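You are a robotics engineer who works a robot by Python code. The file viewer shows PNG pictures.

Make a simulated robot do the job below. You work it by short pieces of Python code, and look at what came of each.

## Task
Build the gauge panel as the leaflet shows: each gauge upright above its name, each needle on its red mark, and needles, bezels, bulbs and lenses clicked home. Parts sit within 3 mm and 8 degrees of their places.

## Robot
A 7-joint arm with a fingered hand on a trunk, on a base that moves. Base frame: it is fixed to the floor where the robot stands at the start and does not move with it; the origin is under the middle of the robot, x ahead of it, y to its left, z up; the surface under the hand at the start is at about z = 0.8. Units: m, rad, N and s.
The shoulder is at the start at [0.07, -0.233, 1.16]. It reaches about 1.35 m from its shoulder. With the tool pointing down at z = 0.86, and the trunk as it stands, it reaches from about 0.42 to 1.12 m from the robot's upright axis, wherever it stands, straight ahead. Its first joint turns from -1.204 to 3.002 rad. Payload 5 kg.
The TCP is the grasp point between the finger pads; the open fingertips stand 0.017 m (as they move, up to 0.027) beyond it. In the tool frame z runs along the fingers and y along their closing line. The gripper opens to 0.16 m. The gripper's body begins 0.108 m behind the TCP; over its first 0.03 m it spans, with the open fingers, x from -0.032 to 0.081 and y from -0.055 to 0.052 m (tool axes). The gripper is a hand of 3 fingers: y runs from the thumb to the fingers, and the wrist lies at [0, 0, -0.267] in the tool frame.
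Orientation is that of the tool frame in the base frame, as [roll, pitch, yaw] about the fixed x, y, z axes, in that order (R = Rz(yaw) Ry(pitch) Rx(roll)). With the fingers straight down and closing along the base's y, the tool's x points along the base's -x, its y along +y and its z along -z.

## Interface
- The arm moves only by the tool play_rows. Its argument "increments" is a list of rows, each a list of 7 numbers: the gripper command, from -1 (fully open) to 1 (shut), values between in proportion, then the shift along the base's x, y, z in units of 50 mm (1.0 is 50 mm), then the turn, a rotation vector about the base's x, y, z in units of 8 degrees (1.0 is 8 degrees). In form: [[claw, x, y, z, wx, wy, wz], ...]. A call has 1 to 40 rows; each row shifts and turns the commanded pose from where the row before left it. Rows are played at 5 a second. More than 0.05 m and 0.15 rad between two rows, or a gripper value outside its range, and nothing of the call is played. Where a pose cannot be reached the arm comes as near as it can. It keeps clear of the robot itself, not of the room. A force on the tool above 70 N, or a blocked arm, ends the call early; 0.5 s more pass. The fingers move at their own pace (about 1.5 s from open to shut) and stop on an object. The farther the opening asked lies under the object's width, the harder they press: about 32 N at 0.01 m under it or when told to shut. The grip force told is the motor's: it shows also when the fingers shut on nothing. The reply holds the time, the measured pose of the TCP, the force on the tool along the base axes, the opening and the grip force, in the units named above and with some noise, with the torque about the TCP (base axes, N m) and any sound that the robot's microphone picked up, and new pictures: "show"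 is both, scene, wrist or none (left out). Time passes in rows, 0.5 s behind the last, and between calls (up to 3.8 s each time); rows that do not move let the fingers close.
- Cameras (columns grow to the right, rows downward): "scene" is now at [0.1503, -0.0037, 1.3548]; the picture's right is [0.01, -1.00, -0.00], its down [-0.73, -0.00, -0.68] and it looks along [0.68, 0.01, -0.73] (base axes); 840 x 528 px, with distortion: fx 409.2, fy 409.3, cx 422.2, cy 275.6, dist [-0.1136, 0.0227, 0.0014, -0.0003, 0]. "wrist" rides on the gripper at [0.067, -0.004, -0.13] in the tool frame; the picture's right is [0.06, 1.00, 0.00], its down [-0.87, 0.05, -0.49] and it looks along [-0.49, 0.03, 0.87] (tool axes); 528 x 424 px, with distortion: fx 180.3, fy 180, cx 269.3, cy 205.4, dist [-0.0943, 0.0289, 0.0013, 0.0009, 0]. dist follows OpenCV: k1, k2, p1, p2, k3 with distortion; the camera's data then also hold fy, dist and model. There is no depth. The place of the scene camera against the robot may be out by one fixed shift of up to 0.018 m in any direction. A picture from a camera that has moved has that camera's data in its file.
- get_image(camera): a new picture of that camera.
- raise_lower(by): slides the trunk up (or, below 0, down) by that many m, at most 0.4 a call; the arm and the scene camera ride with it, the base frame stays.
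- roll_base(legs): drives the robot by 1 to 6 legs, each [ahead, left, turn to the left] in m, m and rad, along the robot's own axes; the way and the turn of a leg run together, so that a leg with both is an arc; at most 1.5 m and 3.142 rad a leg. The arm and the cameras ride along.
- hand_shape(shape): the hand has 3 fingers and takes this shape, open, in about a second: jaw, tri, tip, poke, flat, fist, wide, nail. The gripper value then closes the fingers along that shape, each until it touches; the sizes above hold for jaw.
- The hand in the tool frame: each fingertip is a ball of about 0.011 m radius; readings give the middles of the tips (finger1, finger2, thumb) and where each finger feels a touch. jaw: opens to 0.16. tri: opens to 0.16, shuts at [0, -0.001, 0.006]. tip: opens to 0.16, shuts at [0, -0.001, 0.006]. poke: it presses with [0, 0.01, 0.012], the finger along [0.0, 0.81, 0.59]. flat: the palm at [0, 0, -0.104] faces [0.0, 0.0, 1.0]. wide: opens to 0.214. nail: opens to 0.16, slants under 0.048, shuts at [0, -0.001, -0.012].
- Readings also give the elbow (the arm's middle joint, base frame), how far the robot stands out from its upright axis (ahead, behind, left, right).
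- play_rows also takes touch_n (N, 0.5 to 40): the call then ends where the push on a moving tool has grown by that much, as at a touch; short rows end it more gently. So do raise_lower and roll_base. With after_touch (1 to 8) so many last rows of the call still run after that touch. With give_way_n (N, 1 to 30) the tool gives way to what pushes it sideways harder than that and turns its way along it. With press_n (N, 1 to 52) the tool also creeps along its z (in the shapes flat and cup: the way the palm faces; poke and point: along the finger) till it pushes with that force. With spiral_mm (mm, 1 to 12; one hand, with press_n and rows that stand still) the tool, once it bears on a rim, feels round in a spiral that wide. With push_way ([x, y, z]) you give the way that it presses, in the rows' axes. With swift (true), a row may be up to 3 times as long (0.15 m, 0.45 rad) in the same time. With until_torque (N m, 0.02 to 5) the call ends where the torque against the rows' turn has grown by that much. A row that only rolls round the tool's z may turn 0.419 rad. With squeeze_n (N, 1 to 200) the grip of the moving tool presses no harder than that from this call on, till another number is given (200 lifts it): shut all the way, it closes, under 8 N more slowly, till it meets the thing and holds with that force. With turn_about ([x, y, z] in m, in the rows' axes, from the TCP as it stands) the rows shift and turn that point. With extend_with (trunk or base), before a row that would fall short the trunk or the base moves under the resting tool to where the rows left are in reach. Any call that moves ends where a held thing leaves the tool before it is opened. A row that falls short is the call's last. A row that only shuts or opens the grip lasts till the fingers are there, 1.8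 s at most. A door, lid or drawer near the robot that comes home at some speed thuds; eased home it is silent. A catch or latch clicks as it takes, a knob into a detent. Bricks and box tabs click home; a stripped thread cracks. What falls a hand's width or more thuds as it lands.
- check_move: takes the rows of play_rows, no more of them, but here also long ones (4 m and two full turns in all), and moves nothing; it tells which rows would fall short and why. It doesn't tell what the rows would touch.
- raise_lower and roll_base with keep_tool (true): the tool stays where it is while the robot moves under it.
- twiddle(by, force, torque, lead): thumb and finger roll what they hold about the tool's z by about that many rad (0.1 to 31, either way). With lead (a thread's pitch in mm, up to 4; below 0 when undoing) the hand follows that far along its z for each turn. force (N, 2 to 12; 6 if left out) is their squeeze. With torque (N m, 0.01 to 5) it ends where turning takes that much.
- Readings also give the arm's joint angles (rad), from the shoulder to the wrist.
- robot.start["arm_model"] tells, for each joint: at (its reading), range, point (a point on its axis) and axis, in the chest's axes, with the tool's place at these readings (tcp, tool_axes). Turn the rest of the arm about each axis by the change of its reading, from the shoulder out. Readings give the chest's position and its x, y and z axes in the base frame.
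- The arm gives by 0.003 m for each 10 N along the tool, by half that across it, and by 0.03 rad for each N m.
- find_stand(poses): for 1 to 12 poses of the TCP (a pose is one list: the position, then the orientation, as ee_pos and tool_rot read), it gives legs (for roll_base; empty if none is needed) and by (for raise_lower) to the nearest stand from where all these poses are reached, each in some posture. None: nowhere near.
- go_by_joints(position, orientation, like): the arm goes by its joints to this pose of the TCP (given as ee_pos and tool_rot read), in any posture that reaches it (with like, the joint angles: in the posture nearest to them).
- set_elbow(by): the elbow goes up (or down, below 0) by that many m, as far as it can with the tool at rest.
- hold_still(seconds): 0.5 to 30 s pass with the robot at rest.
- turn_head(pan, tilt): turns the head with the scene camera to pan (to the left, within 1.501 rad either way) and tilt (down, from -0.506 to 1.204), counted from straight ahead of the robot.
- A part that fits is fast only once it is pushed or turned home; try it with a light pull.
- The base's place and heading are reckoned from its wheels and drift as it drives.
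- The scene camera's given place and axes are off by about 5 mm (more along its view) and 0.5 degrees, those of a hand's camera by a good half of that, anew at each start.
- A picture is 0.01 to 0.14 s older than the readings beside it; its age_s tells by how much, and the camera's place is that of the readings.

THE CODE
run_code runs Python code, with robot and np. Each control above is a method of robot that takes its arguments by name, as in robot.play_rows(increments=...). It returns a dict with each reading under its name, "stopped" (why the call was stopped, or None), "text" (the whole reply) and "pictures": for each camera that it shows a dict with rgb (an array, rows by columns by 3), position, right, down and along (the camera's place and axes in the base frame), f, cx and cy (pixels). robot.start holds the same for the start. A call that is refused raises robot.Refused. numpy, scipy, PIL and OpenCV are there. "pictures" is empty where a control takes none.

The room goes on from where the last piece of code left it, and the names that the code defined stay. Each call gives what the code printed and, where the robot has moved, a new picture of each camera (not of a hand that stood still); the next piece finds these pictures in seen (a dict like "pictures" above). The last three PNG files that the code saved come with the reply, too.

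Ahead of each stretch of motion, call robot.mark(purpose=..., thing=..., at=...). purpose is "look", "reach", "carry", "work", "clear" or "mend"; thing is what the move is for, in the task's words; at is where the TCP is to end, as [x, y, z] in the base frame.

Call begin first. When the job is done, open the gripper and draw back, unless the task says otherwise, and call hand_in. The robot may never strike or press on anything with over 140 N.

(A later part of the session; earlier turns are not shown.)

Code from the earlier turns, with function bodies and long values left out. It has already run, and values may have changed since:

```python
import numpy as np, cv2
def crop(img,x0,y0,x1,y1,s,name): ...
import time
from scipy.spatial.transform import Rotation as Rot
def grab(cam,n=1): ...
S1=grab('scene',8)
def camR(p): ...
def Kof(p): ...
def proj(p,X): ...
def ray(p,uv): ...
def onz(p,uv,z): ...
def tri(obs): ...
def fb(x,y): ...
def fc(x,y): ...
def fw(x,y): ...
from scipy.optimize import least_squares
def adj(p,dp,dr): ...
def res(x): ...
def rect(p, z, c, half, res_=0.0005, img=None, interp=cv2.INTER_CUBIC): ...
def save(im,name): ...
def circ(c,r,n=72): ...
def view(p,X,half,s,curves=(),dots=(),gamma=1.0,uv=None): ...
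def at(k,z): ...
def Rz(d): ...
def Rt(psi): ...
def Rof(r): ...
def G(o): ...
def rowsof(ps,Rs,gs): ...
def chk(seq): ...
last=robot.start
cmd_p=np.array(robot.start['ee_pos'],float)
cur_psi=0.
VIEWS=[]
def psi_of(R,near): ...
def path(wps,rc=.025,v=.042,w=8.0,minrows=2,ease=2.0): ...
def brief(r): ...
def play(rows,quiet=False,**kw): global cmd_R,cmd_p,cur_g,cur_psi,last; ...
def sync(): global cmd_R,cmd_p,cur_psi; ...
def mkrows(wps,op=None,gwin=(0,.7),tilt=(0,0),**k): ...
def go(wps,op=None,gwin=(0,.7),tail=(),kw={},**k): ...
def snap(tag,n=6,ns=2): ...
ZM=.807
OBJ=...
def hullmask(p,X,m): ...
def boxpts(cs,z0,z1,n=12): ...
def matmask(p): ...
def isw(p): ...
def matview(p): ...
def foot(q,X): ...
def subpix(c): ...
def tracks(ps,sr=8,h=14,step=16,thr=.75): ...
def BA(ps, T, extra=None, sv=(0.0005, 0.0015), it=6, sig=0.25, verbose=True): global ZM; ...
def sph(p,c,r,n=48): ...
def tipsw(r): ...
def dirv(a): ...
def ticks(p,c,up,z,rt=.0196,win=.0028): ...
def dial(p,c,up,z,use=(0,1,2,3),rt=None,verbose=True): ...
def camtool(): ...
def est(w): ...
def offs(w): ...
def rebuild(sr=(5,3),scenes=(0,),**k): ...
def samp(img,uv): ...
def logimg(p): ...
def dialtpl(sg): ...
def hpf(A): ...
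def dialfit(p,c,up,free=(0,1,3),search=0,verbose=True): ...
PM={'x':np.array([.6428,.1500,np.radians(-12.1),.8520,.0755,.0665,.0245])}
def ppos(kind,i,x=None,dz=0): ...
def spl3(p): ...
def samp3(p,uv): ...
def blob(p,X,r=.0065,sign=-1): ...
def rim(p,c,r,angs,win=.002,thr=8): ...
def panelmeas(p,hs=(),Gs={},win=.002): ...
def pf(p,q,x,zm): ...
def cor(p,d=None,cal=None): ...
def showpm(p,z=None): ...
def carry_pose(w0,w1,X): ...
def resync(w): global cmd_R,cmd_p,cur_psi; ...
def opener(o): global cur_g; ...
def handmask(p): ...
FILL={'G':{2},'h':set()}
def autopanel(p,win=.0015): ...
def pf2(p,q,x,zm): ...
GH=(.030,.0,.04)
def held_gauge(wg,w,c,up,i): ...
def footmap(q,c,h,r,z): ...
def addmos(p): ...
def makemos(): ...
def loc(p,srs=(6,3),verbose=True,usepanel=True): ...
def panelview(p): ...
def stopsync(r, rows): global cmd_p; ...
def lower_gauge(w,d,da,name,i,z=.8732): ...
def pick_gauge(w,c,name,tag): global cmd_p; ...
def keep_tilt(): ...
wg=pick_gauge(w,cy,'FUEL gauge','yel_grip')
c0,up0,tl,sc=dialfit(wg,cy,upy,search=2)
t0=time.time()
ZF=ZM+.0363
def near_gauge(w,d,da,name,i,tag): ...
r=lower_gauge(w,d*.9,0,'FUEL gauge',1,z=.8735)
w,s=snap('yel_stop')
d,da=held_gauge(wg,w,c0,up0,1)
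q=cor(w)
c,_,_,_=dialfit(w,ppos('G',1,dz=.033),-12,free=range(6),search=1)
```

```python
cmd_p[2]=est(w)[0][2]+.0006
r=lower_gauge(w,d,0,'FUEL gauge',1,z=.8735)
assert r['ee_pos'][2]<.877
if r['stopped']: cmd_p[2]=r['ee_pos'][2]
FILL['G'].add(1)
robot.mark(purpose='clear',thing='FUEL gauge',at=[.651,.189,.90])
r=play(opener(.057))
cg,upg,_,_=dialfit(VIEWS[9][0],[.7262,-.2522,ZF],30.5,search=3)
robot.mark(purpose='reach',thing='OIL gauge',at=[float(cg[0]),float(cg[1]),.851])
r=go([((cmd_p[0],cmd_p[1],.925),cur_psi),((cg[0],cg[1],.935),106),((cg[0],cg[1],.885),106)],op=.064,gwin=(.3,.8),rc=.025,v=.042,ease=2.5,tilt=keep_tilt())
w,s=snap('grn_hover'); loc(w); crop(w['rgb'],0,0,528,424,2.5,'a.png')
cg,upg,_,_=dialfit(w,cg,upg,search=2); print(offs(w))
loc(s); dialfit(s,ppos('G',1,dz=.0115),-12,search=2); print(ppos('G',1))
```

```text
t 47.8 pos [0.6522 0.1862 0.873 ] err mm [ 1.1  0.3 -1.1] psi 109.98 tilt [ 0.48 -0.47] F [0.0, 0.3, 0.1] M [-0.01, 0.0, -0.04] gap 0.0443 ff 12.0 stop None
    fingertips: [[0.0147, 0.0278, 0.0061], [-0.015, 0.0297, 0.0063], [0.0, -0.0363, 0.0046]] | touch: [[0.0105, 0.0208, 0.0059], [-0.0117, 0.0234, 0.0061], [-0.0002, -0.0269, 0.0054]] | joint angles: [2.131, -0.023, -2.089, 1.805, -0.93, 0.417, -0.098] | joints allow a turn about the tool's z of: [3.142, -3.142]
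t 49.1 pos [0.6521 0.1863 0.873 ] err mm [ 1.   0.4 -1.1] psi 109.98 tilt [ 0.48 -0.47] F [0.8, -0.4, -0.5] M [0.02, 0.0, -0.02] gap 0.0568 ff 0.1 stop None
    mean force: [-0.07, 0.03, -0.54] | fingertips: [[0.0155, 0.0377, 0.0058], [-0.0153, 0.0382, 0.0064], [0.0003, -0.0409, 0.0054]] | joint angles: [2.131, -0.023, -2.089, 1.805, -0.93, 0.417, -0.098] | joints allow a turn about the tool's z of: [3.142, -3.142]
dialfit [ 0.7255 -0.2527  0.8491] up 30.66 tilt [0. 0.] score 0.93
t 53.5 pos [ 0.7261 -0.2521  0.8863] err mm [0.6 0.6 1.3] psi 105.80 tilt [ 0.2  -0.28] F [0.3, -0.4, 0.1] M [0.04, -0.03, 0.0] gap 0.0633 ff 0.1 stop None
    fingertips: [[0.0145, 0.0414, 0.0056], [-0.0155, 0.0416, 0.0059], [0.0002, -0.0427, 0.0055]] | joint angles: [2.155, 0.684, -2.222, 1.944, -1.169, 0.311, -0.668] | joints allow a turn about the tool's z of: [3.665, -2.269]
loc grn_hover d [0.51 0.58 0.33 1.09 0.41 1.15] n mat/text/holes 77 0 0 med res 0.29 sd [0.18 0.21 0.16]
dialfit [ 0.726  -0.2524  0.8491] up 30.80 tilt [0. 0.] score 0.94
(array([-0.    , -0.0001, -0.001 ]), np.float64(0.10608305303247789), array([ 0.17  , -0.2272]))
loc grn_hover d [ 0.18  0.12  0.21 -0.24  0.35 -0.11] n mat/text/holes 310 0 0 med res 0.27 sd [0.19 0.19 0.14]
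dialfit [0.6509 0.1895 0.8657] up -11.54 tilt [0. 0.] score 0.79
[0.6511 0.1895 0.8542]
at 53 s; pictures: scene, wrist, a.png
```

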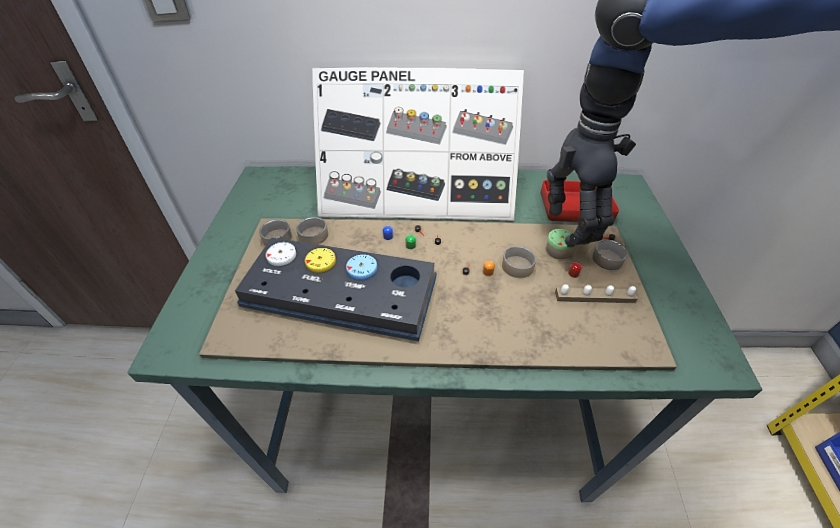

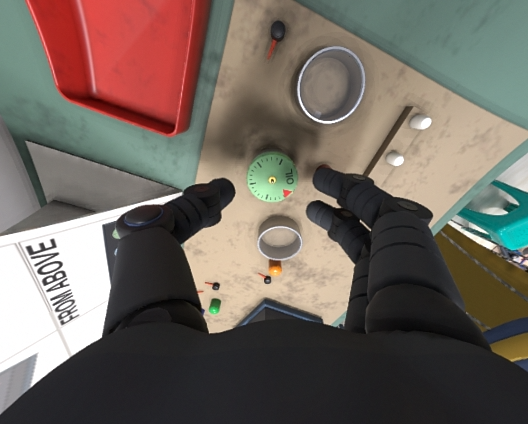

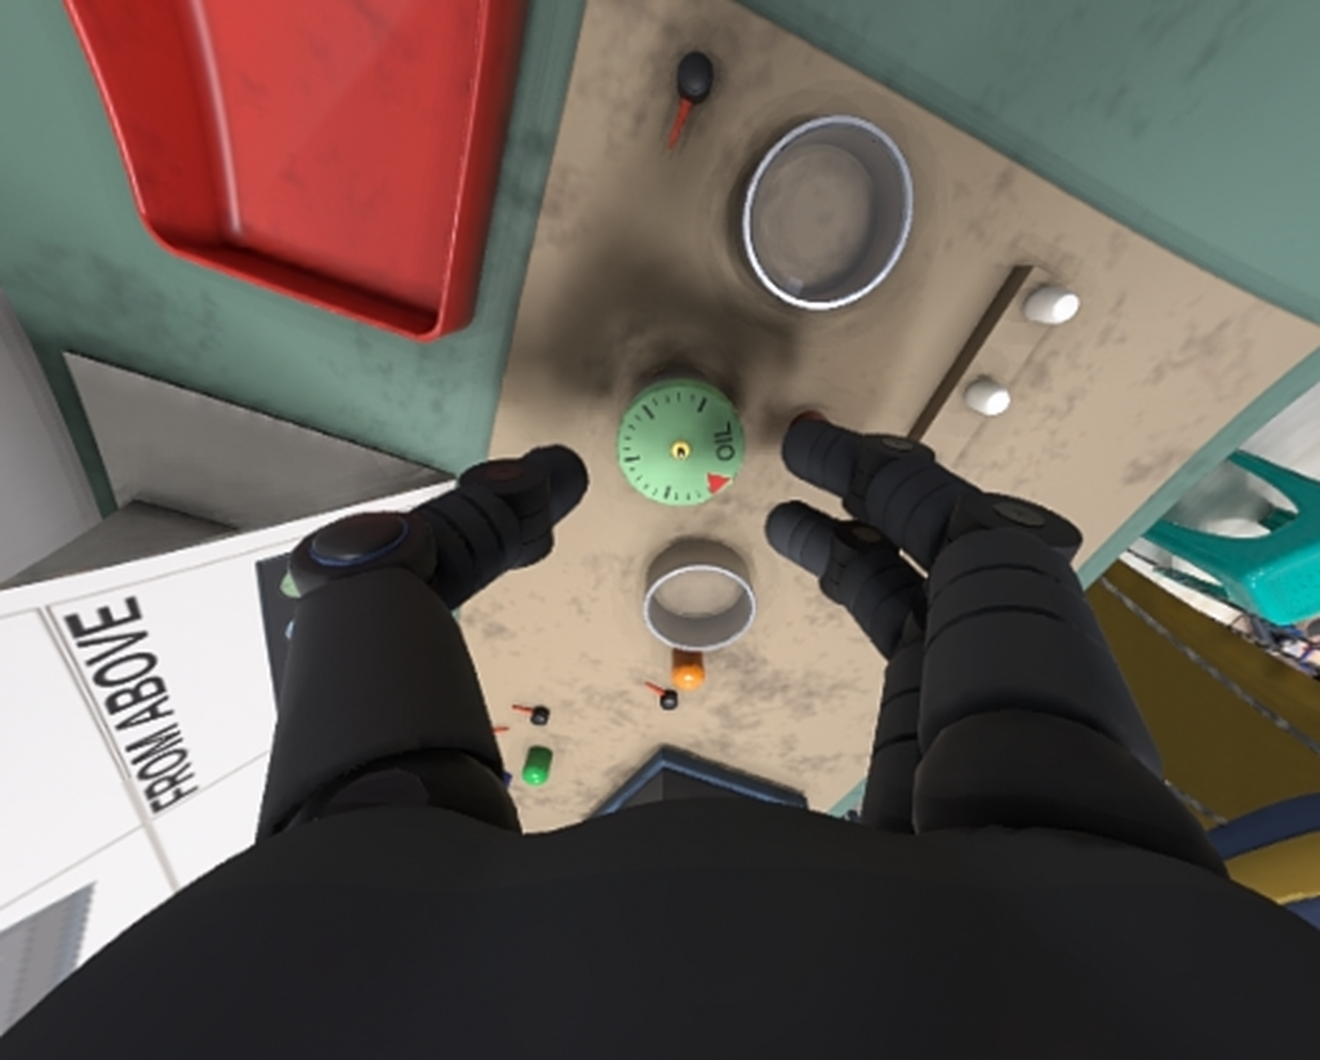

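```python
def revolve(prof,c,ax=None,n=64):
    a=np.linspace(0,2*np.pi,n,endpoint=False); P=np.vstack([np.c_[r*np.cos(a),r*np.sin(a),np.full(n,z)] for r,z in prof])
    if ax is not None: P=P@Rot.from_rotvec([ax[0],ax[1],0]).as_matrix().T
    return P+c
def dome(r,z0,z1,n=8,r1=0):  # rounded top from radius r at z0 up to z1
    return [(r1+(r-r1)*np.cos(t),z0+(z1-z0)*np.sin(t)) for t in np.linspace(0,np.pi/2,n)]
NRM=np.c_[np.cos(np.linspace(0,2*np.pi,60,endpoint=False)),np.sin(np.linspace(0,2*np.pi,60,endpoint=False))]
def outline(q,P,step=1.2):
    u=proj(q,P); h=cv2.convexHull((u).astype(np.float32),returnPoints=False)[:,0]; H=u[h]; H2=np.roll(H,-1,0); L=np.linalg.norm(H2-H,axis=1); cs=np.r_[0,np.cumsum(L)]
    s_=np.arange(0,cs[-1],step); k=np.searchsorted(cs,s_,side='right')-1; f=((s_-cs[k])/(L[k]+1e-9))[:,None]
    pt=H[k]*(1-f)+H2[k]*f; t=(H2[k]-H[k])/(L[k,None]+1e-9); n=np.c_[t[:,1],-t[:,0]]; n*=np.sign(((pt-H.mean(0))*n).sum(1))[:,None]
    return pt,n,P[h][k]*(1-f)+np.roll(P[h],-1,0)[k]*f
def edges(p,P,win=2.,thr=14,mask=None,sel=None,col=None):
    q=cor(p); pt,n,X=outline(q,P); t=np.linspace(-win-1,win+1,int(10*(win+1))+1); out=[]
    H,W=p['rgb'].shape[:2]
    for a,b,x in zip(pt,n,X):
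        if not(5<a[0]<W-6 and 5<a[1]<H-6): continue
        if mask is not None and not mask[int(round(a[1])),int(round(a[0]))]: continue
        if sel is not None and not sel(a,b,x): continue
        I=samp3(p,a+np.outer(t,b))
        if col is not None: g=-np.gradient(col(I),t)
        else:
            dv=I[t<-.8].mean(0)-I[t>.8].mean(0); g=-np.gradient(I@dv/(np.linalg.norm(dv)+1e-6),t)
        g=np.where(np.abs(t)<=win,g,0); k=g.argmax()
        if g[k]>thr and abs(t[k])<win-.15:
            wt=np.clip(g-.5*g[k],0,None)*(np.abs(t-t[k])<1.1); out.append((a+b*(wt*t).sum()/wt.sum(),b,g[k]))
    return out
def silfit(ps,model,x0,free,wins=(2.5,1.5,1.2),prior=None,verbose=True,name='',**k):
    x=np.array(x0,float); fr=list(free); Q=[cor(p) for p in ps]; masks=k.pop('masks',None)
    for win in wins:
        E=[edges(p,model(x),win,mask=(masks[i] if masks else None),**k) for i,p in enumerate(ps)]
        A=[(np.array([e[0] for e in Ei]).reshape(-1,2),np.array([e[1] for e in Ei]).reshape(-1,2)) for Ei in E]
        def f(y):
            z=x.copy(); z[fr]=y*1e-3; P=model(z); r=[]
            for q,(u,n) in zip(Q,A):
                if len(u): r.append(((proj(q,P)@n.T).max(0)-(u*n).sum(1))/.3)
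            if prior is not None: r.append(((z-np.array(x0))/np.array(prior))[fr])
            return np.concatenate(r)
        o=least_squares(f,x[fr]*1e3,loss='cauchy',diff_step=None,x_scale=1.); x[fr]=o.x*1e-3
    sd=np.sqrt(np.abs(np.diag(np.linalg.pinv(o.jac.T@o.jac))))
    if verbose: print(name,(x*1e3).round(2),'sd',sd.round(2),'n',[len(e) for e in E],'med px %.2f'%(np.median(np.abs(o.fun))*.3))
    return x,E
def showfit(p,P,E=None,half=18,s=9,gamma=.8,extra=()):
    q=cor(p); pt,n,X=outline(q,P); u=(pt.max(0)+pt.min(0))/2; im=view(q,None,half,s,extra,gamma=gamma,uv=u); N=im.shape[0]
    T=lambda a:(int(round(((a[0]-u[0])*s+N/2)*4)),int(round(((a[1]-u[1])*s+N/2)*4)))
    for a in pt: cv2.circle(im,T(a),4,(255,0,255),-1,cv2.LINE_AA,2)
    for e in (E or []): cv2.circle(im,T(e[0]),4,(0,255,255),-1,cv2.LINE_AA,2)
    cv2.putText(im,p['tag'],(3,12),0,.4,(255,255,255),1); return im
def goodviews(X,r,maxfoot=1.7,views=None,n=6):
    out=[]
    for w_,s_ in (views or VIEWS):
        q=cor(w_); c=(np.array(X)-q['position'])@camR(q)
        if c[2]<.03 or np.hypot(c[0],c[1])>1.5*c[2]: continue
        u=np.round(proj(q,sph(q,np.array(X),r,12))).astype(int)
        if (u<4).any() or (u[:,0]>523).any() or (u[:,1]>419).any(): continue
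        if 'hm' not in w_: w_['hm']=handmask(w_)
        if w_['hm'][u[:,1],u[:,0]].all() and np.linalg.norm(c)/.18<maxfoot: out.append((np.linalg.norm(c),w_))
    return [b for a,b in sorted(out,key=lambda t:t[0])][:n]
def lensmodel(x): return revolve([(x[3],0)]+dome(x[3],x[4]-x[5],x[4]),x[:3])
def chroma(name):
    v={'Lr':(1,-1,0),'Lo':(1,0,-1),'Lg':(-1,1,0),'Lb':(-1,0,1)}[name]
    return lambda I:100*np.log(np.clip(I,0,None)+12)@np.array(v,float)
LENS={}; rows_=[]
for k,xy in [('Lr',(.6665,-.2685)),('Lo',(.670,-.109)),('Lg',(.738,.034)),('Lb',(.764,.080))]:
    ps=goodviews(np.r_[xy,ZM+.013],.016,2.6,n=4)
    x,E=silfit(ps,lensmodel,[*xy,ZM,.0098,.025,.009],(0,1,3,4,5),name=k,prior=[.01,.01,1,.002,.004,.003]); LENS[k]=x
    rows_.append(np.hstack([showfit(p,lensmodel(x),e) for p,e in zip(ps,E)]+[np.zeros((324,324,3),np.uint8)]*(4-len(ps))))
save(np.vstack(rows_),'a.png')
```

```text
Lr [ 665.97 -268.99  812.79    9.86   24.41    7.06] sd [0.11 0.04 0.05 0.35 0.72] n [79, 63] med px 0.11
Lo [ 668.96 -108.52  812.79    9.71   25.37    7.37] sd [0.06 0.08 0.07 0.71 1.14] n [72, 54, 45, 24] med px 0.16
Lg [738.6   35.2  812.79  10.08  23.84   7.89] sd [0.04 0.04 0.03 0.53 0.83] n [86, 67, 76] med px 0.11
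Lb [765.15  81.39 812.79  10.06  24.05   8.  ] sd [0.03 0.03 0.03 0.54 0.76] n [72, 94, 57, 74] med px 0.12
at 53 s; pictures: a.png
```

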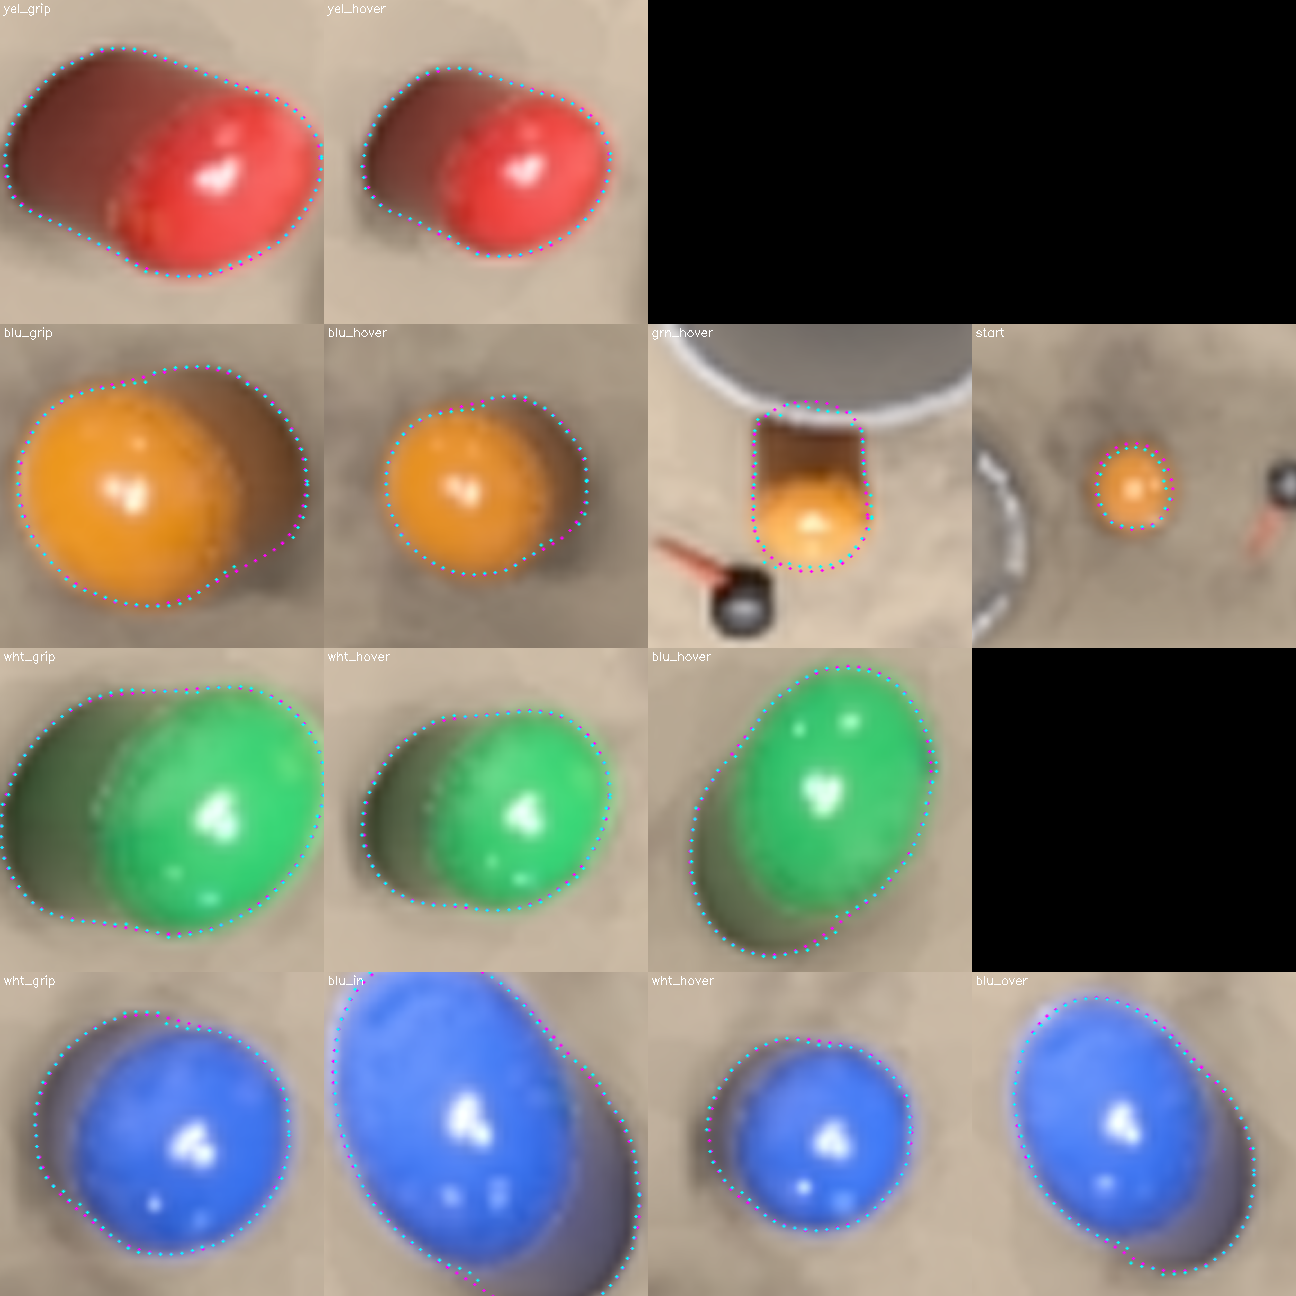

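```python
wg=pick_gauge(w,cg,'OIL gauge','grn_grip')
c0,up0,tl,sc=dialfit(wg,cg,upg,search=2); c6,_,_,_=dialfit(wg,c0,up0,free=range(6))
assert sc>.8 and last['finger_force']>8 and .042<last['finger_gap']<.05
dpsi=np.degrees(PM['x'][2])-up0; g=ppos('G',3); inh=Rz(dpsi)@(c0-est(wg)[0]); print(dpsi,g,offs(wg),inh)
t=g-inh
robot.mark(purpose='carry',thing='OIL gauge',at=[float(g[0]),float(g[1]),.874])
r=go([((cmd_p[0],cmd_p[1],.885),cur_psi),((cmd_p[0]-.01,cmd_p[1]+.04,.93),cur_psi-6),((t[0],t[1],.935),cur_psi+dpsi),((t[0],t[1],.900),cur_psi+dpsi)],rc=[.03,.03,.02],tilt=keep_tilt(),ease=2.5)
OBJ.pop('grn')
w,s=snap('grn_over'); w['held']=GH; loc(w); d,da=held_gauge(wg,w,c0,up0,3)
```

```text
t 54.5 pos [ 0.7258 -0.2533  0.8502] err mm [-0.2 -0.9 -0.7] psi 105.80 tilt [ 0.2  -0.28] F [-0.2, 0.2, -0.6] M [0.0, 0.0, 0.0] gap 0.0633 ff 0.1 stop None
    fingertips: [[0.0145, 0.0414, 0.0056], [-0.0155, 0.0416, 0.0059], [0.0002, -0.0427, 0.0055]] | joint angles: [2.103, 0.684, -2.227, 1.941, -1.145, 0.264, -0.667] | joints allow a turn about the tool's z of: [3.665, -2.269]
t 56.0 pos [ 0.726  -0.2533  0.8505] err mm [ 0.  -0.9 -0.4] psi 105.80 tilt [ 0.2  -0.28] F [0.5, 0.2, 0.0] M [0.01, 0.02, 0.0] gap 0.0447 ff 12.1 stop None
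    mean force: [0.08, 0.14, -0.11] | fingertips: [[0.0142, 0.0334, 0.006], [-0.0155, 0.0327, 0.0058], [0.0002, -0.0331, 0.0049]] | touch: [[0.0126, 0.0251, 0.0062], [-0.0107, 0.0258, 0.0064], [-0.0016, -0.0242, 0.0049]] | joint angles: [2.103, 0.684, -2.227, 1.943, -1.145, 0.262, -0.667] | joints allow a turn about the tool's z of: [3.665, -2.269]
loc grn_grip d [ 0.02  0.2  -0.17  1.54  1.62  0.19] n mat/text/holes 61 0 0 med res 0.31 sd [0.1  0.13 0.13]
dialfit [ 0.7239 -0.2529  0.8491] up 30.93 tilt [0. 0.] score 0.94
dialfit [ 0.7241 -0.2533  0.8501] up 30.94 tilt [-0.2 -0. ] score 0.94
-43.147081205596464 [0.619  0.041  0.8542] (array([0.0002, 0.0004, 0.0003]), np.float64(0.13561759469416756), array([ 0.1856, -0.2434])) [-0.0014  0.0013 -0.0015]
t 59.5 pos [0.6215 0.0398 0.9   ] err mm [1.1 0.1 0. ] psi 62.43 tilt [ 0.17 -0.05] F [0.0, -0.5, -1.8] M [0.04, 0.0, 0.01] gap 0.0445 ff 12.1 stop None
    fingertips: [[0.0142, 0.0334, 0.006], [-0.0155, 0.0327, 0.0058], [0.0002, -0.0331, 0.0049]] | touch: [[0.0119, 0.0241, 0.006], [-0.0109, 0.0263, 0.0078], [-0.0011, -0.0241, 0.005]] | joint angles: [2.047, 0.3, -1.923, 2.04, -1.182, 0.307, 0.634] | joints allow a turn about the tool's z of: [2.443, -3.665]
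loc grn_over d [-0.59 -0.67 -0.19 -1.02 -1.29  0.76] n mat/text/holes 137 6 0 med res 0.47 sd [0.11 0.1  0.04]
dialfit [ 0.7239 -0.2529  0.8491] up 30.93 tilt [0. 0.] score 0.94
dialfit [0.6194 0.0405 0.8995] up -12.22 tilt [-0.1  0.2] score 0.93
rigid [0.6193 0.0408 0.8989] -12.55978283892756 [ 0.0015 -0.0052  1.    ]
dialfit [0.6195 0.0407 0.8989] up -12.24 tilt [0.  0.1] score 0.93
shift mm [-0.4718  0.3474  0.    ] turn -0.005664643470625563 tcp [0.6208 0.0395 0.9004] (array([-0.0004,  0.0002, -0.0004]), np.float64(0.4697366893491406), array([ 0.2572, -0.2146]))
at 60 s; pictures: scene, wrist
```

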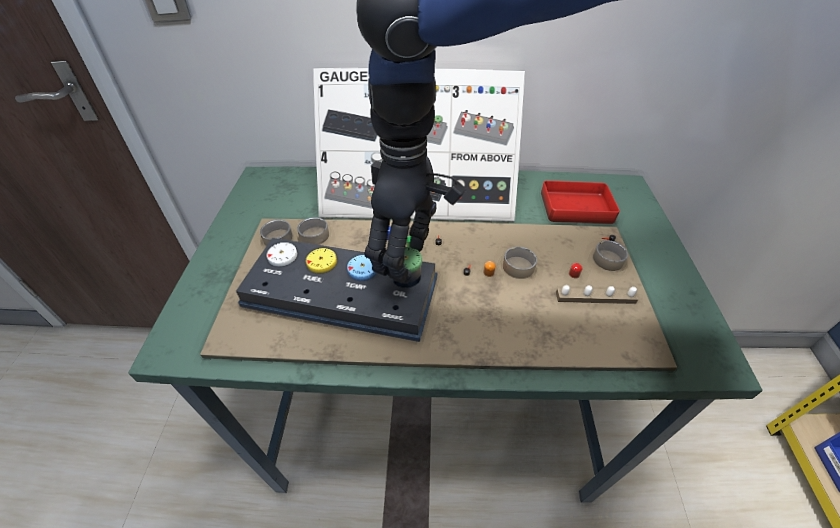

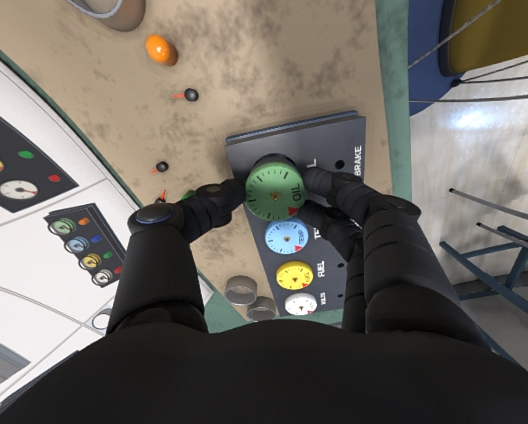

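```python
r=lower_gauge(w,d,0,'OIL gauge',3,z=.8735)
assert r['ee_pos'][2]<.877
if r['stopped']: cmd_p[2]=r['ee_pos'][2]
FILL['G'].add(3)
robot.mark(purpose='clear',thing='OIL gauge',at=[.619,.041,.90])
r=play(opener(.057))
w,s=snap('grn_rel'); loc(w); dialfit(w,ppos('G',3,dz=.0115),-12,search=1,free=range(6)); print(ppos('G',3))
ims=[]
for tag in ('blu_grip','yel_hover','yel_grip','grn_hover','grn_grip'):
    p=[v[0] for v in VIEWS if v[0]['tag']==tag][0]; q=cor(p)
    ims.append(view(q,np.array([.609,-.335 if tag[:3]=='grn' else -.255,.825]),42,5.2,gamma=1))
ims.append(view(cor(S1),np.array([.609,-.255,.825]),21,10.4))
save(np.vstack([np.hstack(ims[:3]),np.hstack(ims[3:])]),'a.png')
q=cor(VIEWS[1][0]); crop(VIEWS[1][0]['rgb'],440,0,528,100,8,'c.png')
crop(VIEWS[3][1]['rgb'],385,82,520,145,10,'b.png')
```

```text
t 61.7 pos [0.6221 0.0406 0.874 ] err mm [2.2 0.6 0.9] psi 62.43 tilt [0.12 0.11] F [-0.7, -0.4, 0.5] M [0.02, 0.04, -0.01] gap 0.0445 ff 12.0 stop stopped in row 7: the force on the tool changed by as much as was asked; the commanded pose now lies on the row's line, as far along as the tool got
    fingertips: [[0.0142, 0.0334, 0.006], [-0.0155, 0.0327, 0.0058], [0.0002, -0.0331, 0.0049]] | touch: [[0.0138, 0.0258, 0.0096], [-0.0111, 0.0249, 0.0071], [-0.001, -0.0245, 0.0051]] | joint angles: [2.009, 0.291, -1.939, 2.039, -1.173, 0.265, 0.637] | joints allow a turn about the tool's z of: [2.443, -3.665] | stopped in row 7: the force on the tool changed by as much as was asked; the commanded pose now lies on the row's line, as far along as the tool got
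t 62.9 pos [0.6222 0.0407 0.8741] err mm [2.3 0.7 0.1] psi 62.43 tilt [0.22 0.05] F [-0.6, -0.1, 0.2] M [0.01, 0.03, 0.0] gap 0.0578 ff 0.1 stop None
    mean force: [0.24, -0.48, 0.93] | fingertips: [[0.0149, 0.0409, 0.0064], [-0.0152, 0.0398, 0.0065], [0.0001, -0.0403, 0.0047]] | touch: [[0.0197, 0.0405, 0.0186], [-0.0109, 0.0391, 0.0183], -] | joint angles: [2.009, 0.291, -1.939, 2.039, -1.171, 0.264, 0.637] | joints allow a turn about the tool's z of: [2.443, -3.665]
loc grn_rel d [-0.76  0.13 -0.51 -0.79  0.69 -0.78] n mat/text/holes 128 4 0 med res 0.49 sd [0.09 0.07 0.03]
dialfit [0.619  0.0405 0.866 ] up -10.68 tilt [0.2 0.8] score 0.95
[0.619  0.041  0.8542]
at 63 s; pictures: scene, wrist, a.png, c.png, b.png
```

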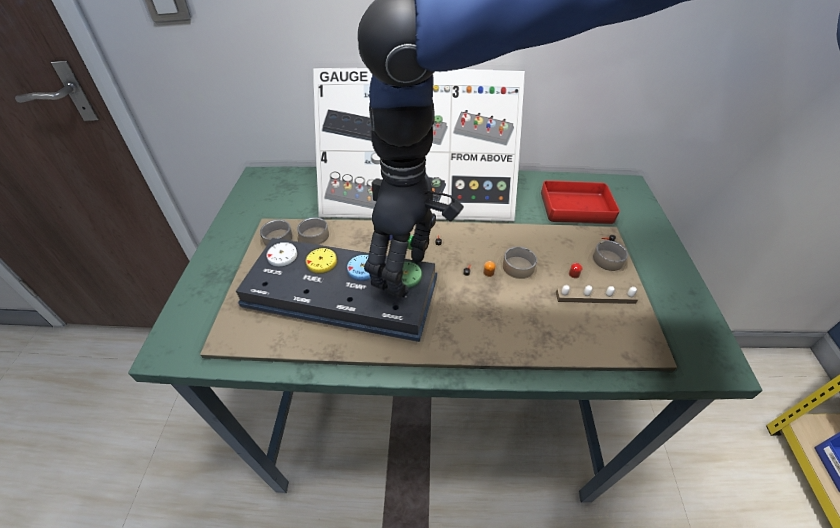

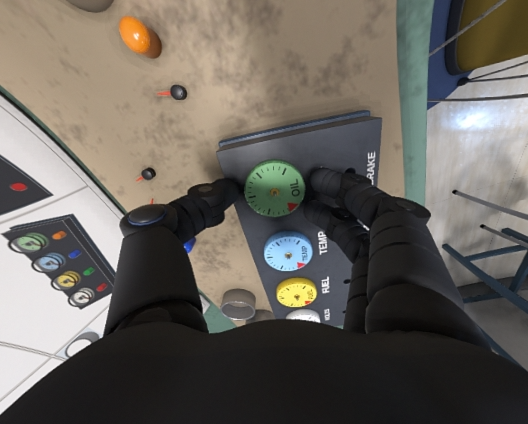

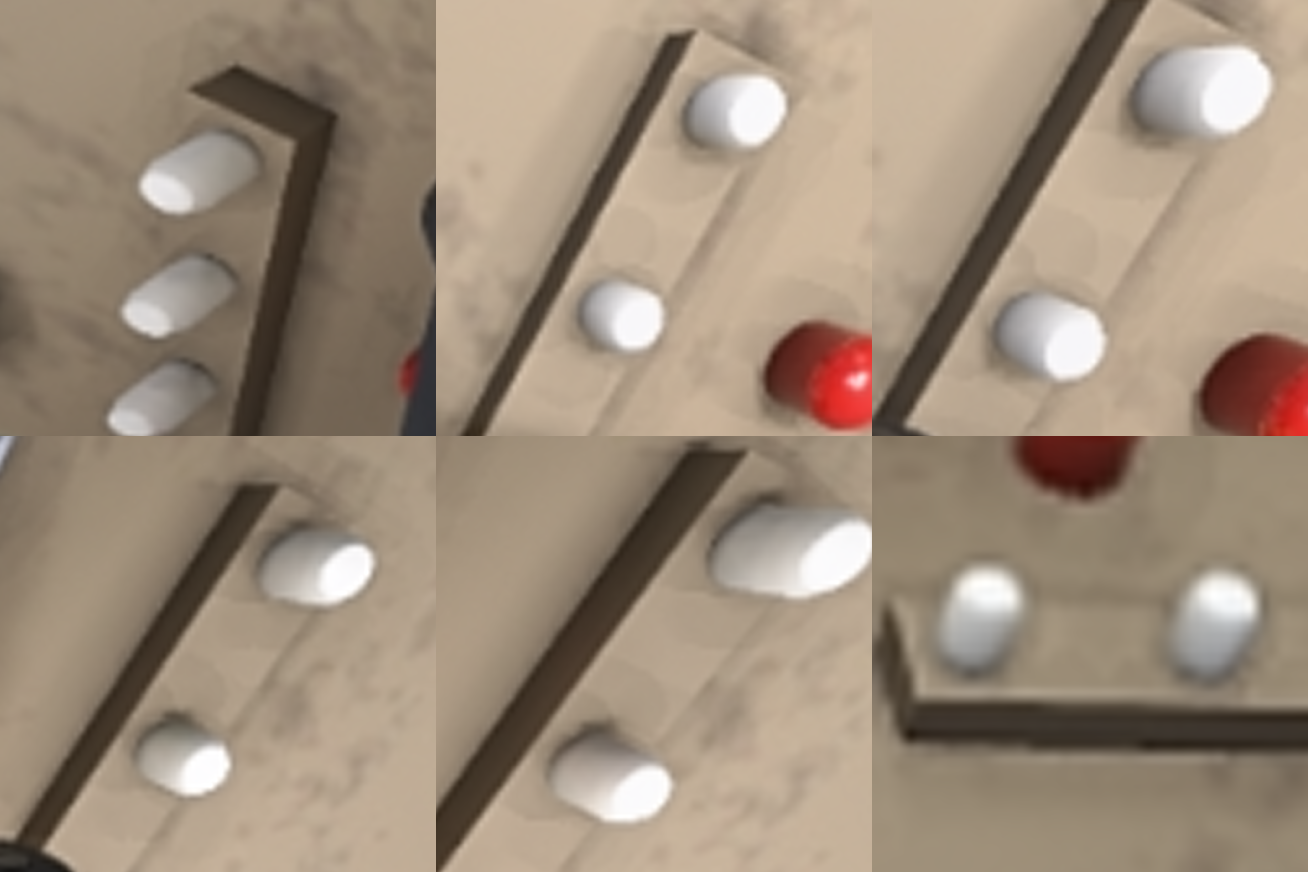

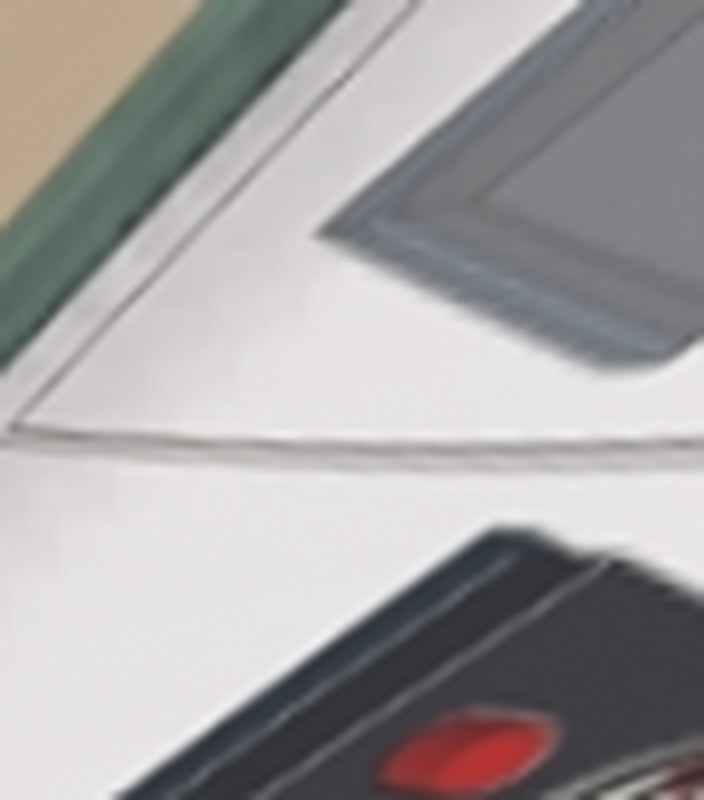

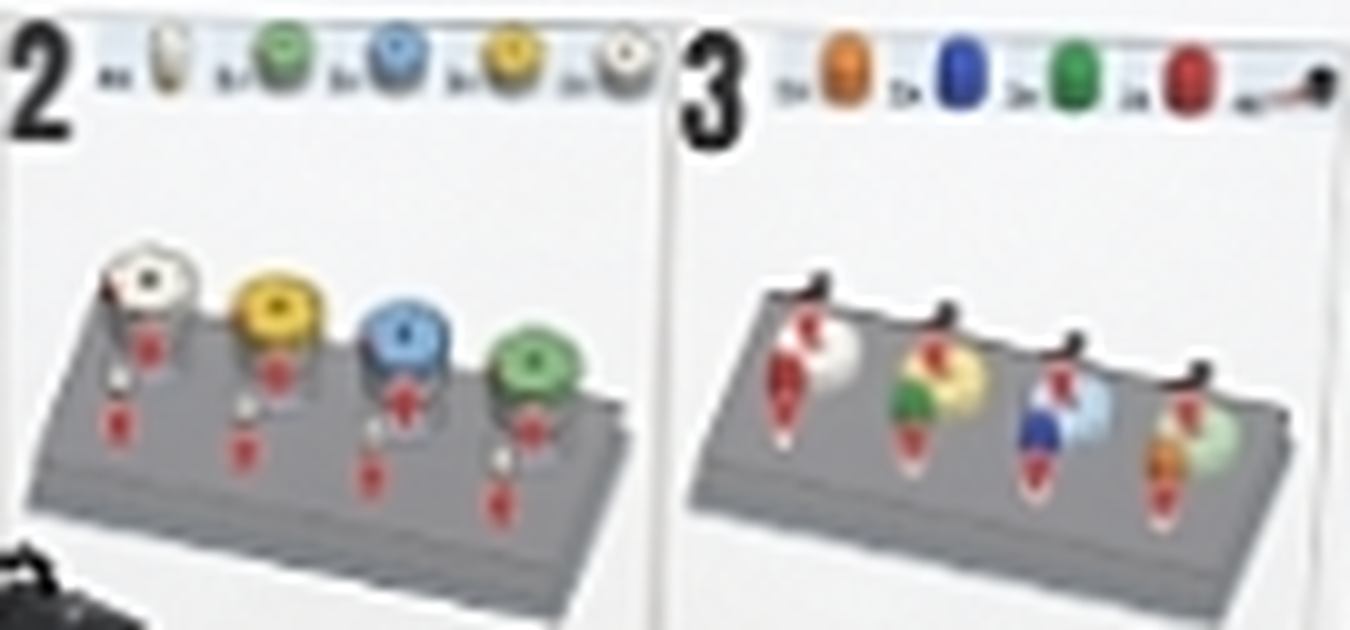

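```python
V=lambda tag:[v[0] for v in VIEWS if v[0]['tag']==tag][-1]
def bulbmodel(x): # x,y,ztop,rmax,rtop,h1(top taper),h2(straight to),rbot,h(total)
    return revolve([(x[4],0),(x[3],-x[5]),(x[3],-x[6]),(x[7],-x[8])],x[:3])
white=lambda I:I[...,2]*1.0+1.2*(I[...,2]-I[...,0])
BULB={}; rows_=[]
for k,xy,tags in [(0,(.6095,-.2335),('blu_grip','yel_hover','yel_grip','blu_hover')),(1,(.6085,-.2735),('blu_grip','yel_hover','yel_grip')),(2,(.607,-.3135),('blu_grip','grn_hover','grn_grip')),(3,(.606,-.3535),('grn_hover','grn_grip','start'))]:
    ps=[V(t) for t in tags]
    x,E=silfit(ps,bulbmodel,[*xy,.840,.0062,.0048,.005,.011,.0050,.016],range(9),name='bulb%d'%k,prior=[.01,.01,.005,.002,.002,.002,.002,.002,.003],col=white,thr=10); BULB[k]=x
    rows_.append(np.hstack([showfit(p,bulbmodel(x),e,gamma=1.3) for p,e in zip(ps,E)]+[np.zeros((324,324,3),np.uint8)]*(4-len(ps))))
save(np.vstack(rows_),'a.png')
ims=[]
for k,X in [('n3',(.667,-.067)),('n2',(.748,-.0165)),('n1',(.785,.0225)),('n4',(.7645,-.374))]:
    ps=goodviews(np.r_[X,ZM+.005],.012,2.6,n=4)
    row=[]
    for p in ps:
        im=view(cor(p),np.r_[X,ZM+.005],27,6,gamma=.6); cv2.putText(im,p['tag'],(3,12),0,.4,(255,255,255),1); row.append(im)
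    ims.append(np.hstack(row+[np.zeros((324,324,3),np.uint8)]*(4-len(ps))))
save(np.vstack(ims),'b.png')
```

```text
bulb0 [ 610.04 -234.07  840.46    5.93    4.44    4.25   11.41    5.48   14.46] sd [0.06 0.05 0.25 0.06 0.21 0.45 1.64 0.12 0.3 ] n [48, 44, 58, 34] med px 0.14
bulb1 [ 608.97 -274.02  840.25    5.87    4.67    3.83   11.92    5.21   14.7 ] sd [0.08 0.06 0.19 0.09 0.13 0.71 0.72 0.19 0.29] n [46, 37, 47] med px 0.15
bulb2 [ 607.96 -313.89  840.39    5.99    4.67    4.31   13.16    4.96   14.81] sd [0.1  0.06 0.17 0.08 0.13 1.02 0.36 0.34 0.37] n [44, 40, 51] med px 0.12
bulb3 [ 607.   -354.02  840.54    6.09    4.58    3.91   13.49    4.1    16.3 ] sd [0.29 0.09 0.42 0.05 0.26 0.4  0.37 1.1  1.34] n [48, 65, 20] med px 0.11
at 63 s; pictures: a.png, b.png
```

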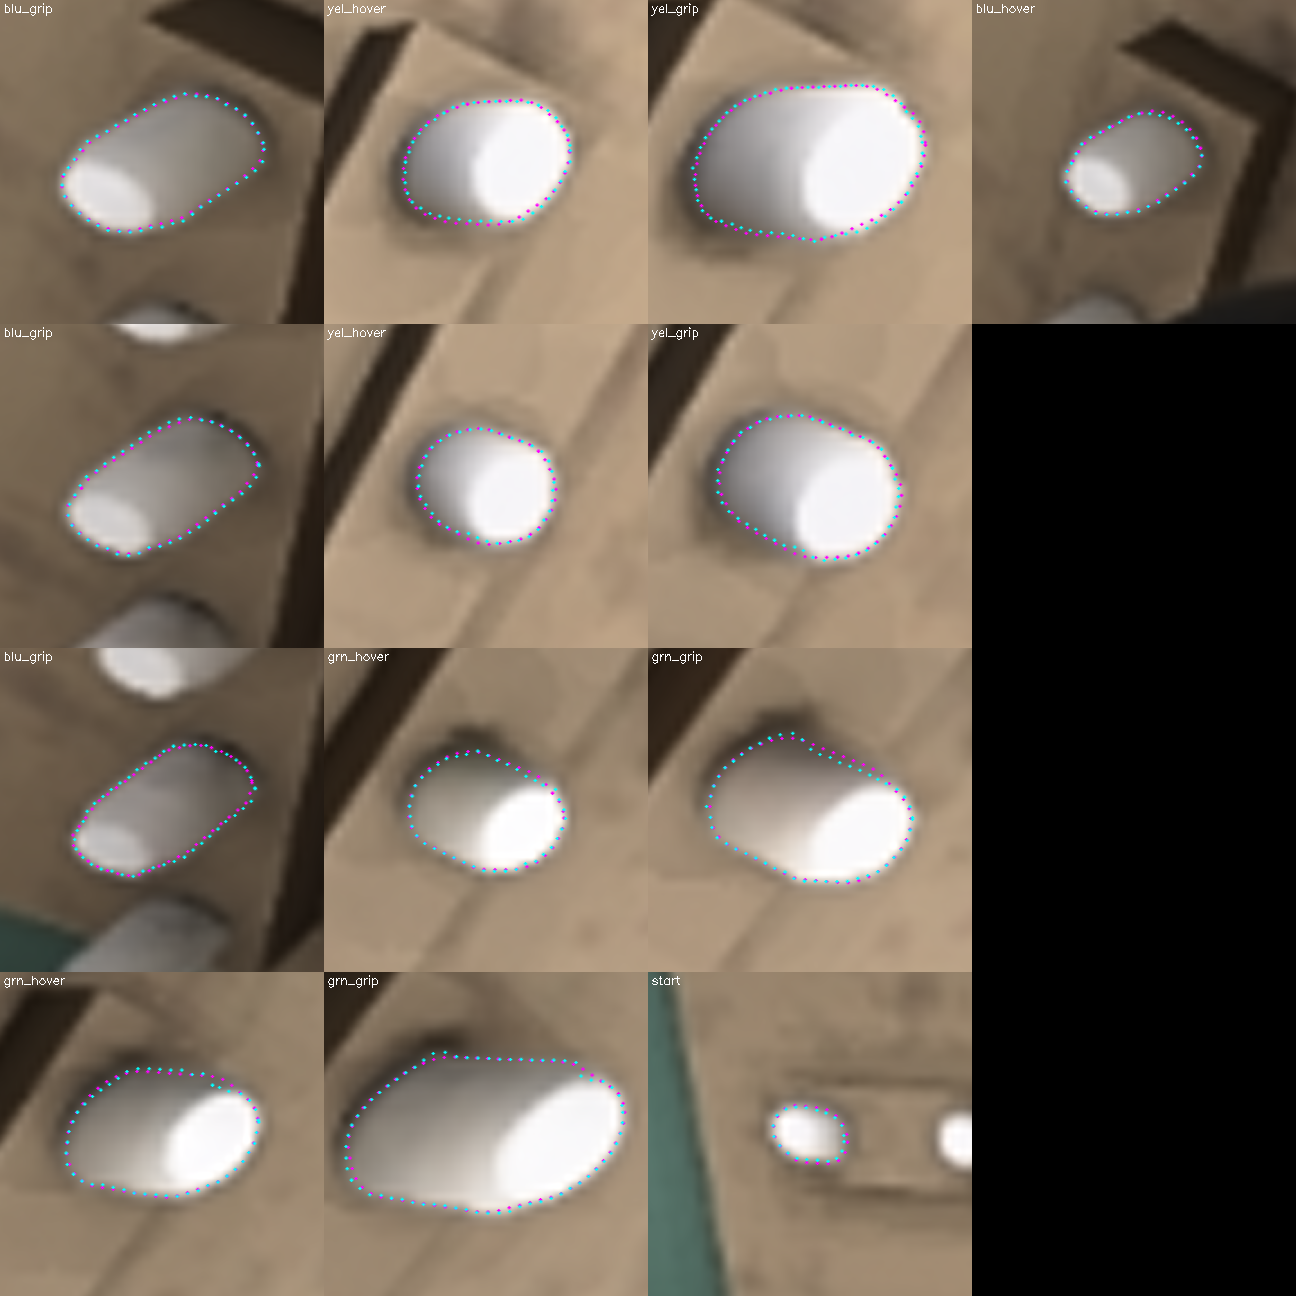

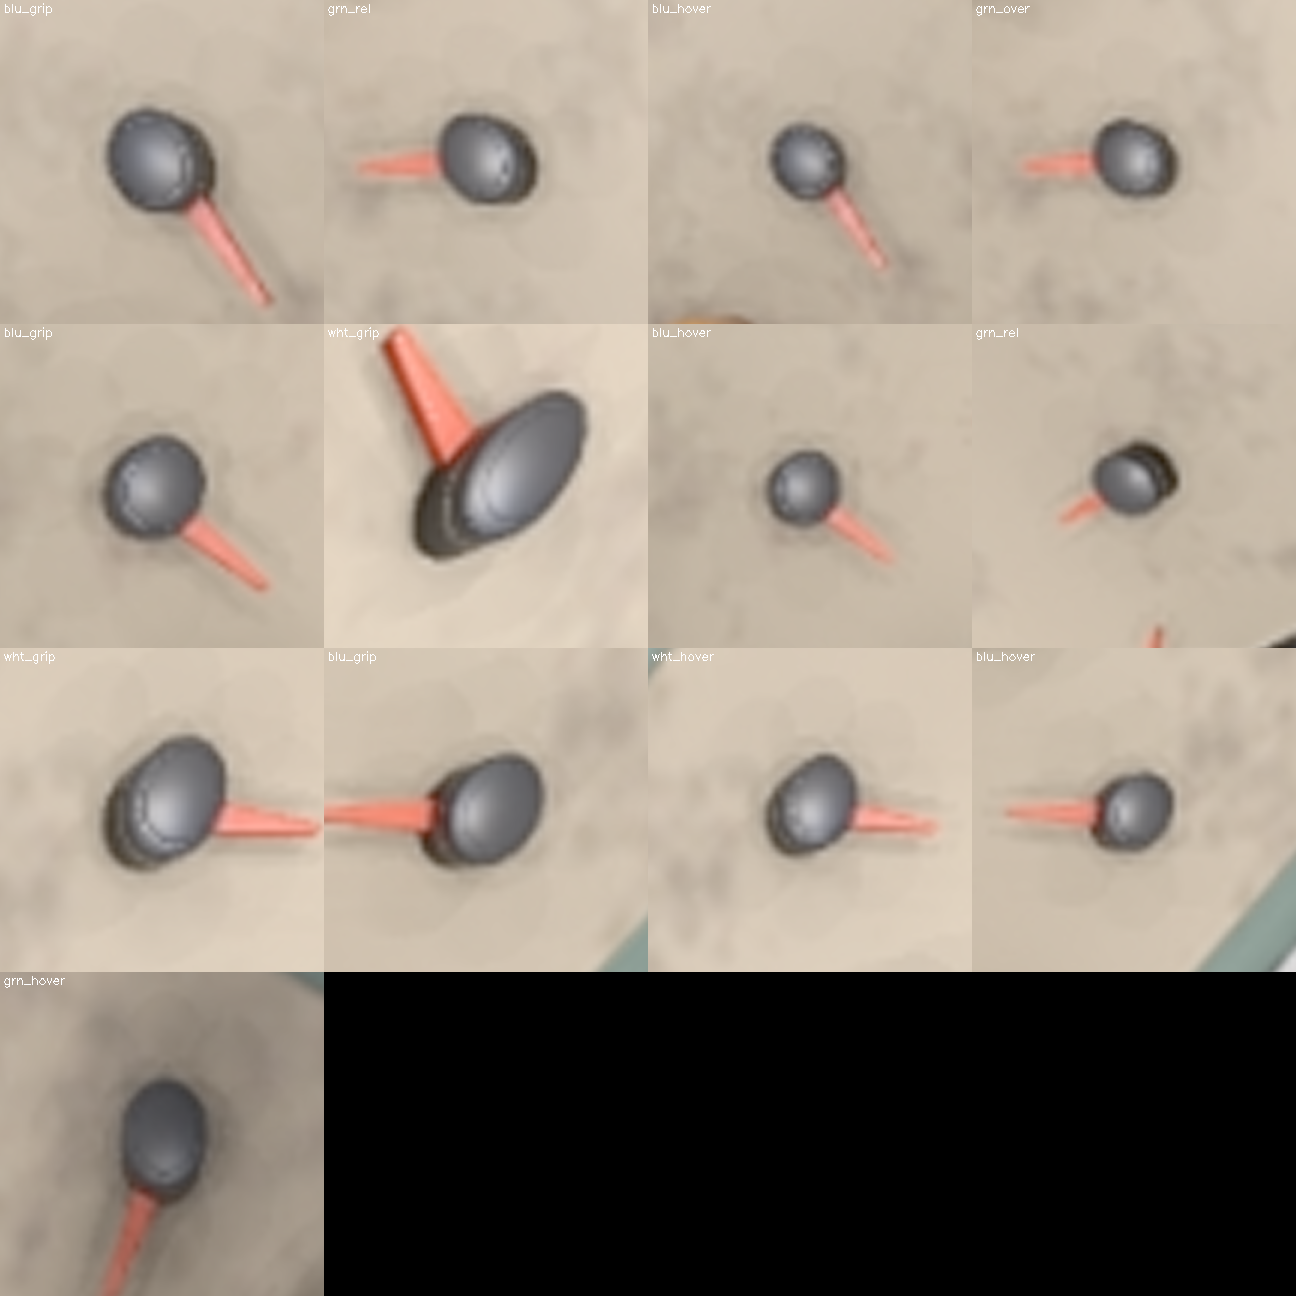

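```python
def hubmodel(x): # x,y,z0,rtop,h,rbot,edge
    return revolve([(x[5],0),(x[3],x[4]-x[6])]+dome(x[3],x[4]-x[6],x[4],5,r1=x[3]*.5),x[:3])
dark=lambda I:-I[...,0]
def pointer(p,c,a,z=.002):
    # direction of the red pointer seen from the hub's axis
    q=cor(p); rr=np.arange(.0095,.0205,.0005); out=[]
    for it in range(2):
        tt=np.linspace(-.004,.004,41); u=dirv(a); l=dirv(a+90)
        X=np.array(c)+[0,0,z]+rr[:,None,None]*u+tt[None,:,None]*l
        I=samp3(p,proj(q,X.reshape(-1,3))).reshape(len(rr),len(tt),3).clip(0); v=np.log((I[...,0]+10)/(I[...,1]+10)); v=v-np.percentile(v,25,axis=1)[:,None]
        mx=v.max(1); wt=np.clip(v-.4*mx[:,None],0,None); t=(wt*tt).sum(1)/(wt.sum(1)+1e-9); ok=mx>.12
        if ok.sum()<4: return None
        a=a+np.degrees((t*rr*mx*ok).sum()/(rr*rr*mx*ok).sum())
    return a
NEED={}; rows_=[]
for k,xy,a in [('n3',(.667,-.067),-23),('n2',(.748,-.0165),0),('n1',(.785,.0225),-146),('n4',(.7645,-.374),90)]:
    ps=goodviews(np.r_[xy,ZM+.005],.012,2.6,n=4)
    if k=='n4': ps=[V('grn_hover'),V('grn_grip'),S1]
    x,E=silfit(ps,hubmodel,[*xy,ZM,.006,.010,.0055,.0015],(0,1,3,4,5,6),name=k,prior=[.01,.01,1,.002,.004,.002,.001],col=dark,thr=20); 
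    print('  ',[[(lambda v:None if v is None else round(v,1))(pointer(p,x[:3],a,z)) for p in ps] for z in (.001,.0025,.004)])
    NEED[k]=(x,a)
    rows_.append(np.hstack([showfit(p,hubmodel(x),e,gamma=.6) for p,e in zip(ps,E)]+[np.zeros((324,324,3),np.uint8)]*(4-len(ps))))
save(np.vstack(rows_),'a.png')
# rack: corner of its top and foot in the oblique view
q=cor(V('blu_grip')); u0=proj(q,[.609,-.255,.825])[0]; f=lambda x,y:u0+(np.array([x,y])-218)/5.2
foot_=onz(q,f(336,117),ZM); print(foot_,[ (z,onz(q,f(296,139),z)) for z in (.823,.825,.827)])
```

```text
n3 [666.8  -67.23 812.79   6.2    9.44   5.98   1.63] sd [0.04 0.04 0.08 0.44 0.04 0.57] n [48, 44, 35, 37] med px 0.07
   [[np.float64(-24.5), np.float64(-24.0), np.float64(-24.4), np.float64(-24.2)], [np.float64(-23.1), np.float64(-23.6), np.float64(-23.3), np.float64(-23.9)], [np.float64(-21.8), np.float64(-23.1), np.float64(-22.3), np.float64(-23.5)]]
n2 [747.3  -17.61 812.79   6.25   8.97   5.92   1.09] sd [0.03 0.03 0.04 0.28 0.04 0.39] n [46, 74, 34, 35] med px 0.09
   [[np.float64(1.1), np.float64(-0.8), np.float64(1.2), np.float64(1.0)], [np.float64(0.1), np.float64(2.7), np.float64(0.5), np.float64(1.0)], [np.float64(-0.8), np.float64(6.4), np.float64(-0.2), np.float64(1.0)]]
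n1 [785.03  21.98 812.79   6.21   8.87   5.99   1.01] sd [0.03 0.03 0.04 0.53 0.04 0.56] n [57, 54, 43, 37] med px 0.08
   [[np.float64(-144.2), np.float64(-145.8), np.float64(-144.4), np.float64(-145.9)], [np.float64(-145.6), np.float64(-145.2), np.float64(-145.7), np.float64(-145.4)], [np.float64(-147.0), np.float64(-144.5), np.float64(-147.0), np.float64(-144.9)]]
n4 [ 763.99 -373.25  812.79    6.29    9.25    6.17    1.91] sd [0.04 0.11 0.07 0.48 0.07 0.7 ] n [48, 41, 19] med px 0.09
   [[np.float64(85.4), np.float64(85.8), np.float64(82.2)], [np.float64(85.9), np.float64(86.4), np.float64(89.4)], [np.float64(86.4), np.float64(87.0), np.float64(96.7)]]
[ 0.621  -0.2246  0.8128] [(0.823, array([ 0.6203, -0.2247,  0.823 ])), (0.825, array([ 0.6216, -0.2224,  0.825 ])), (0.827, array([ 0.6228, -0.2202,  0.827 ]))]
at 63 s; pictures: a.png
```

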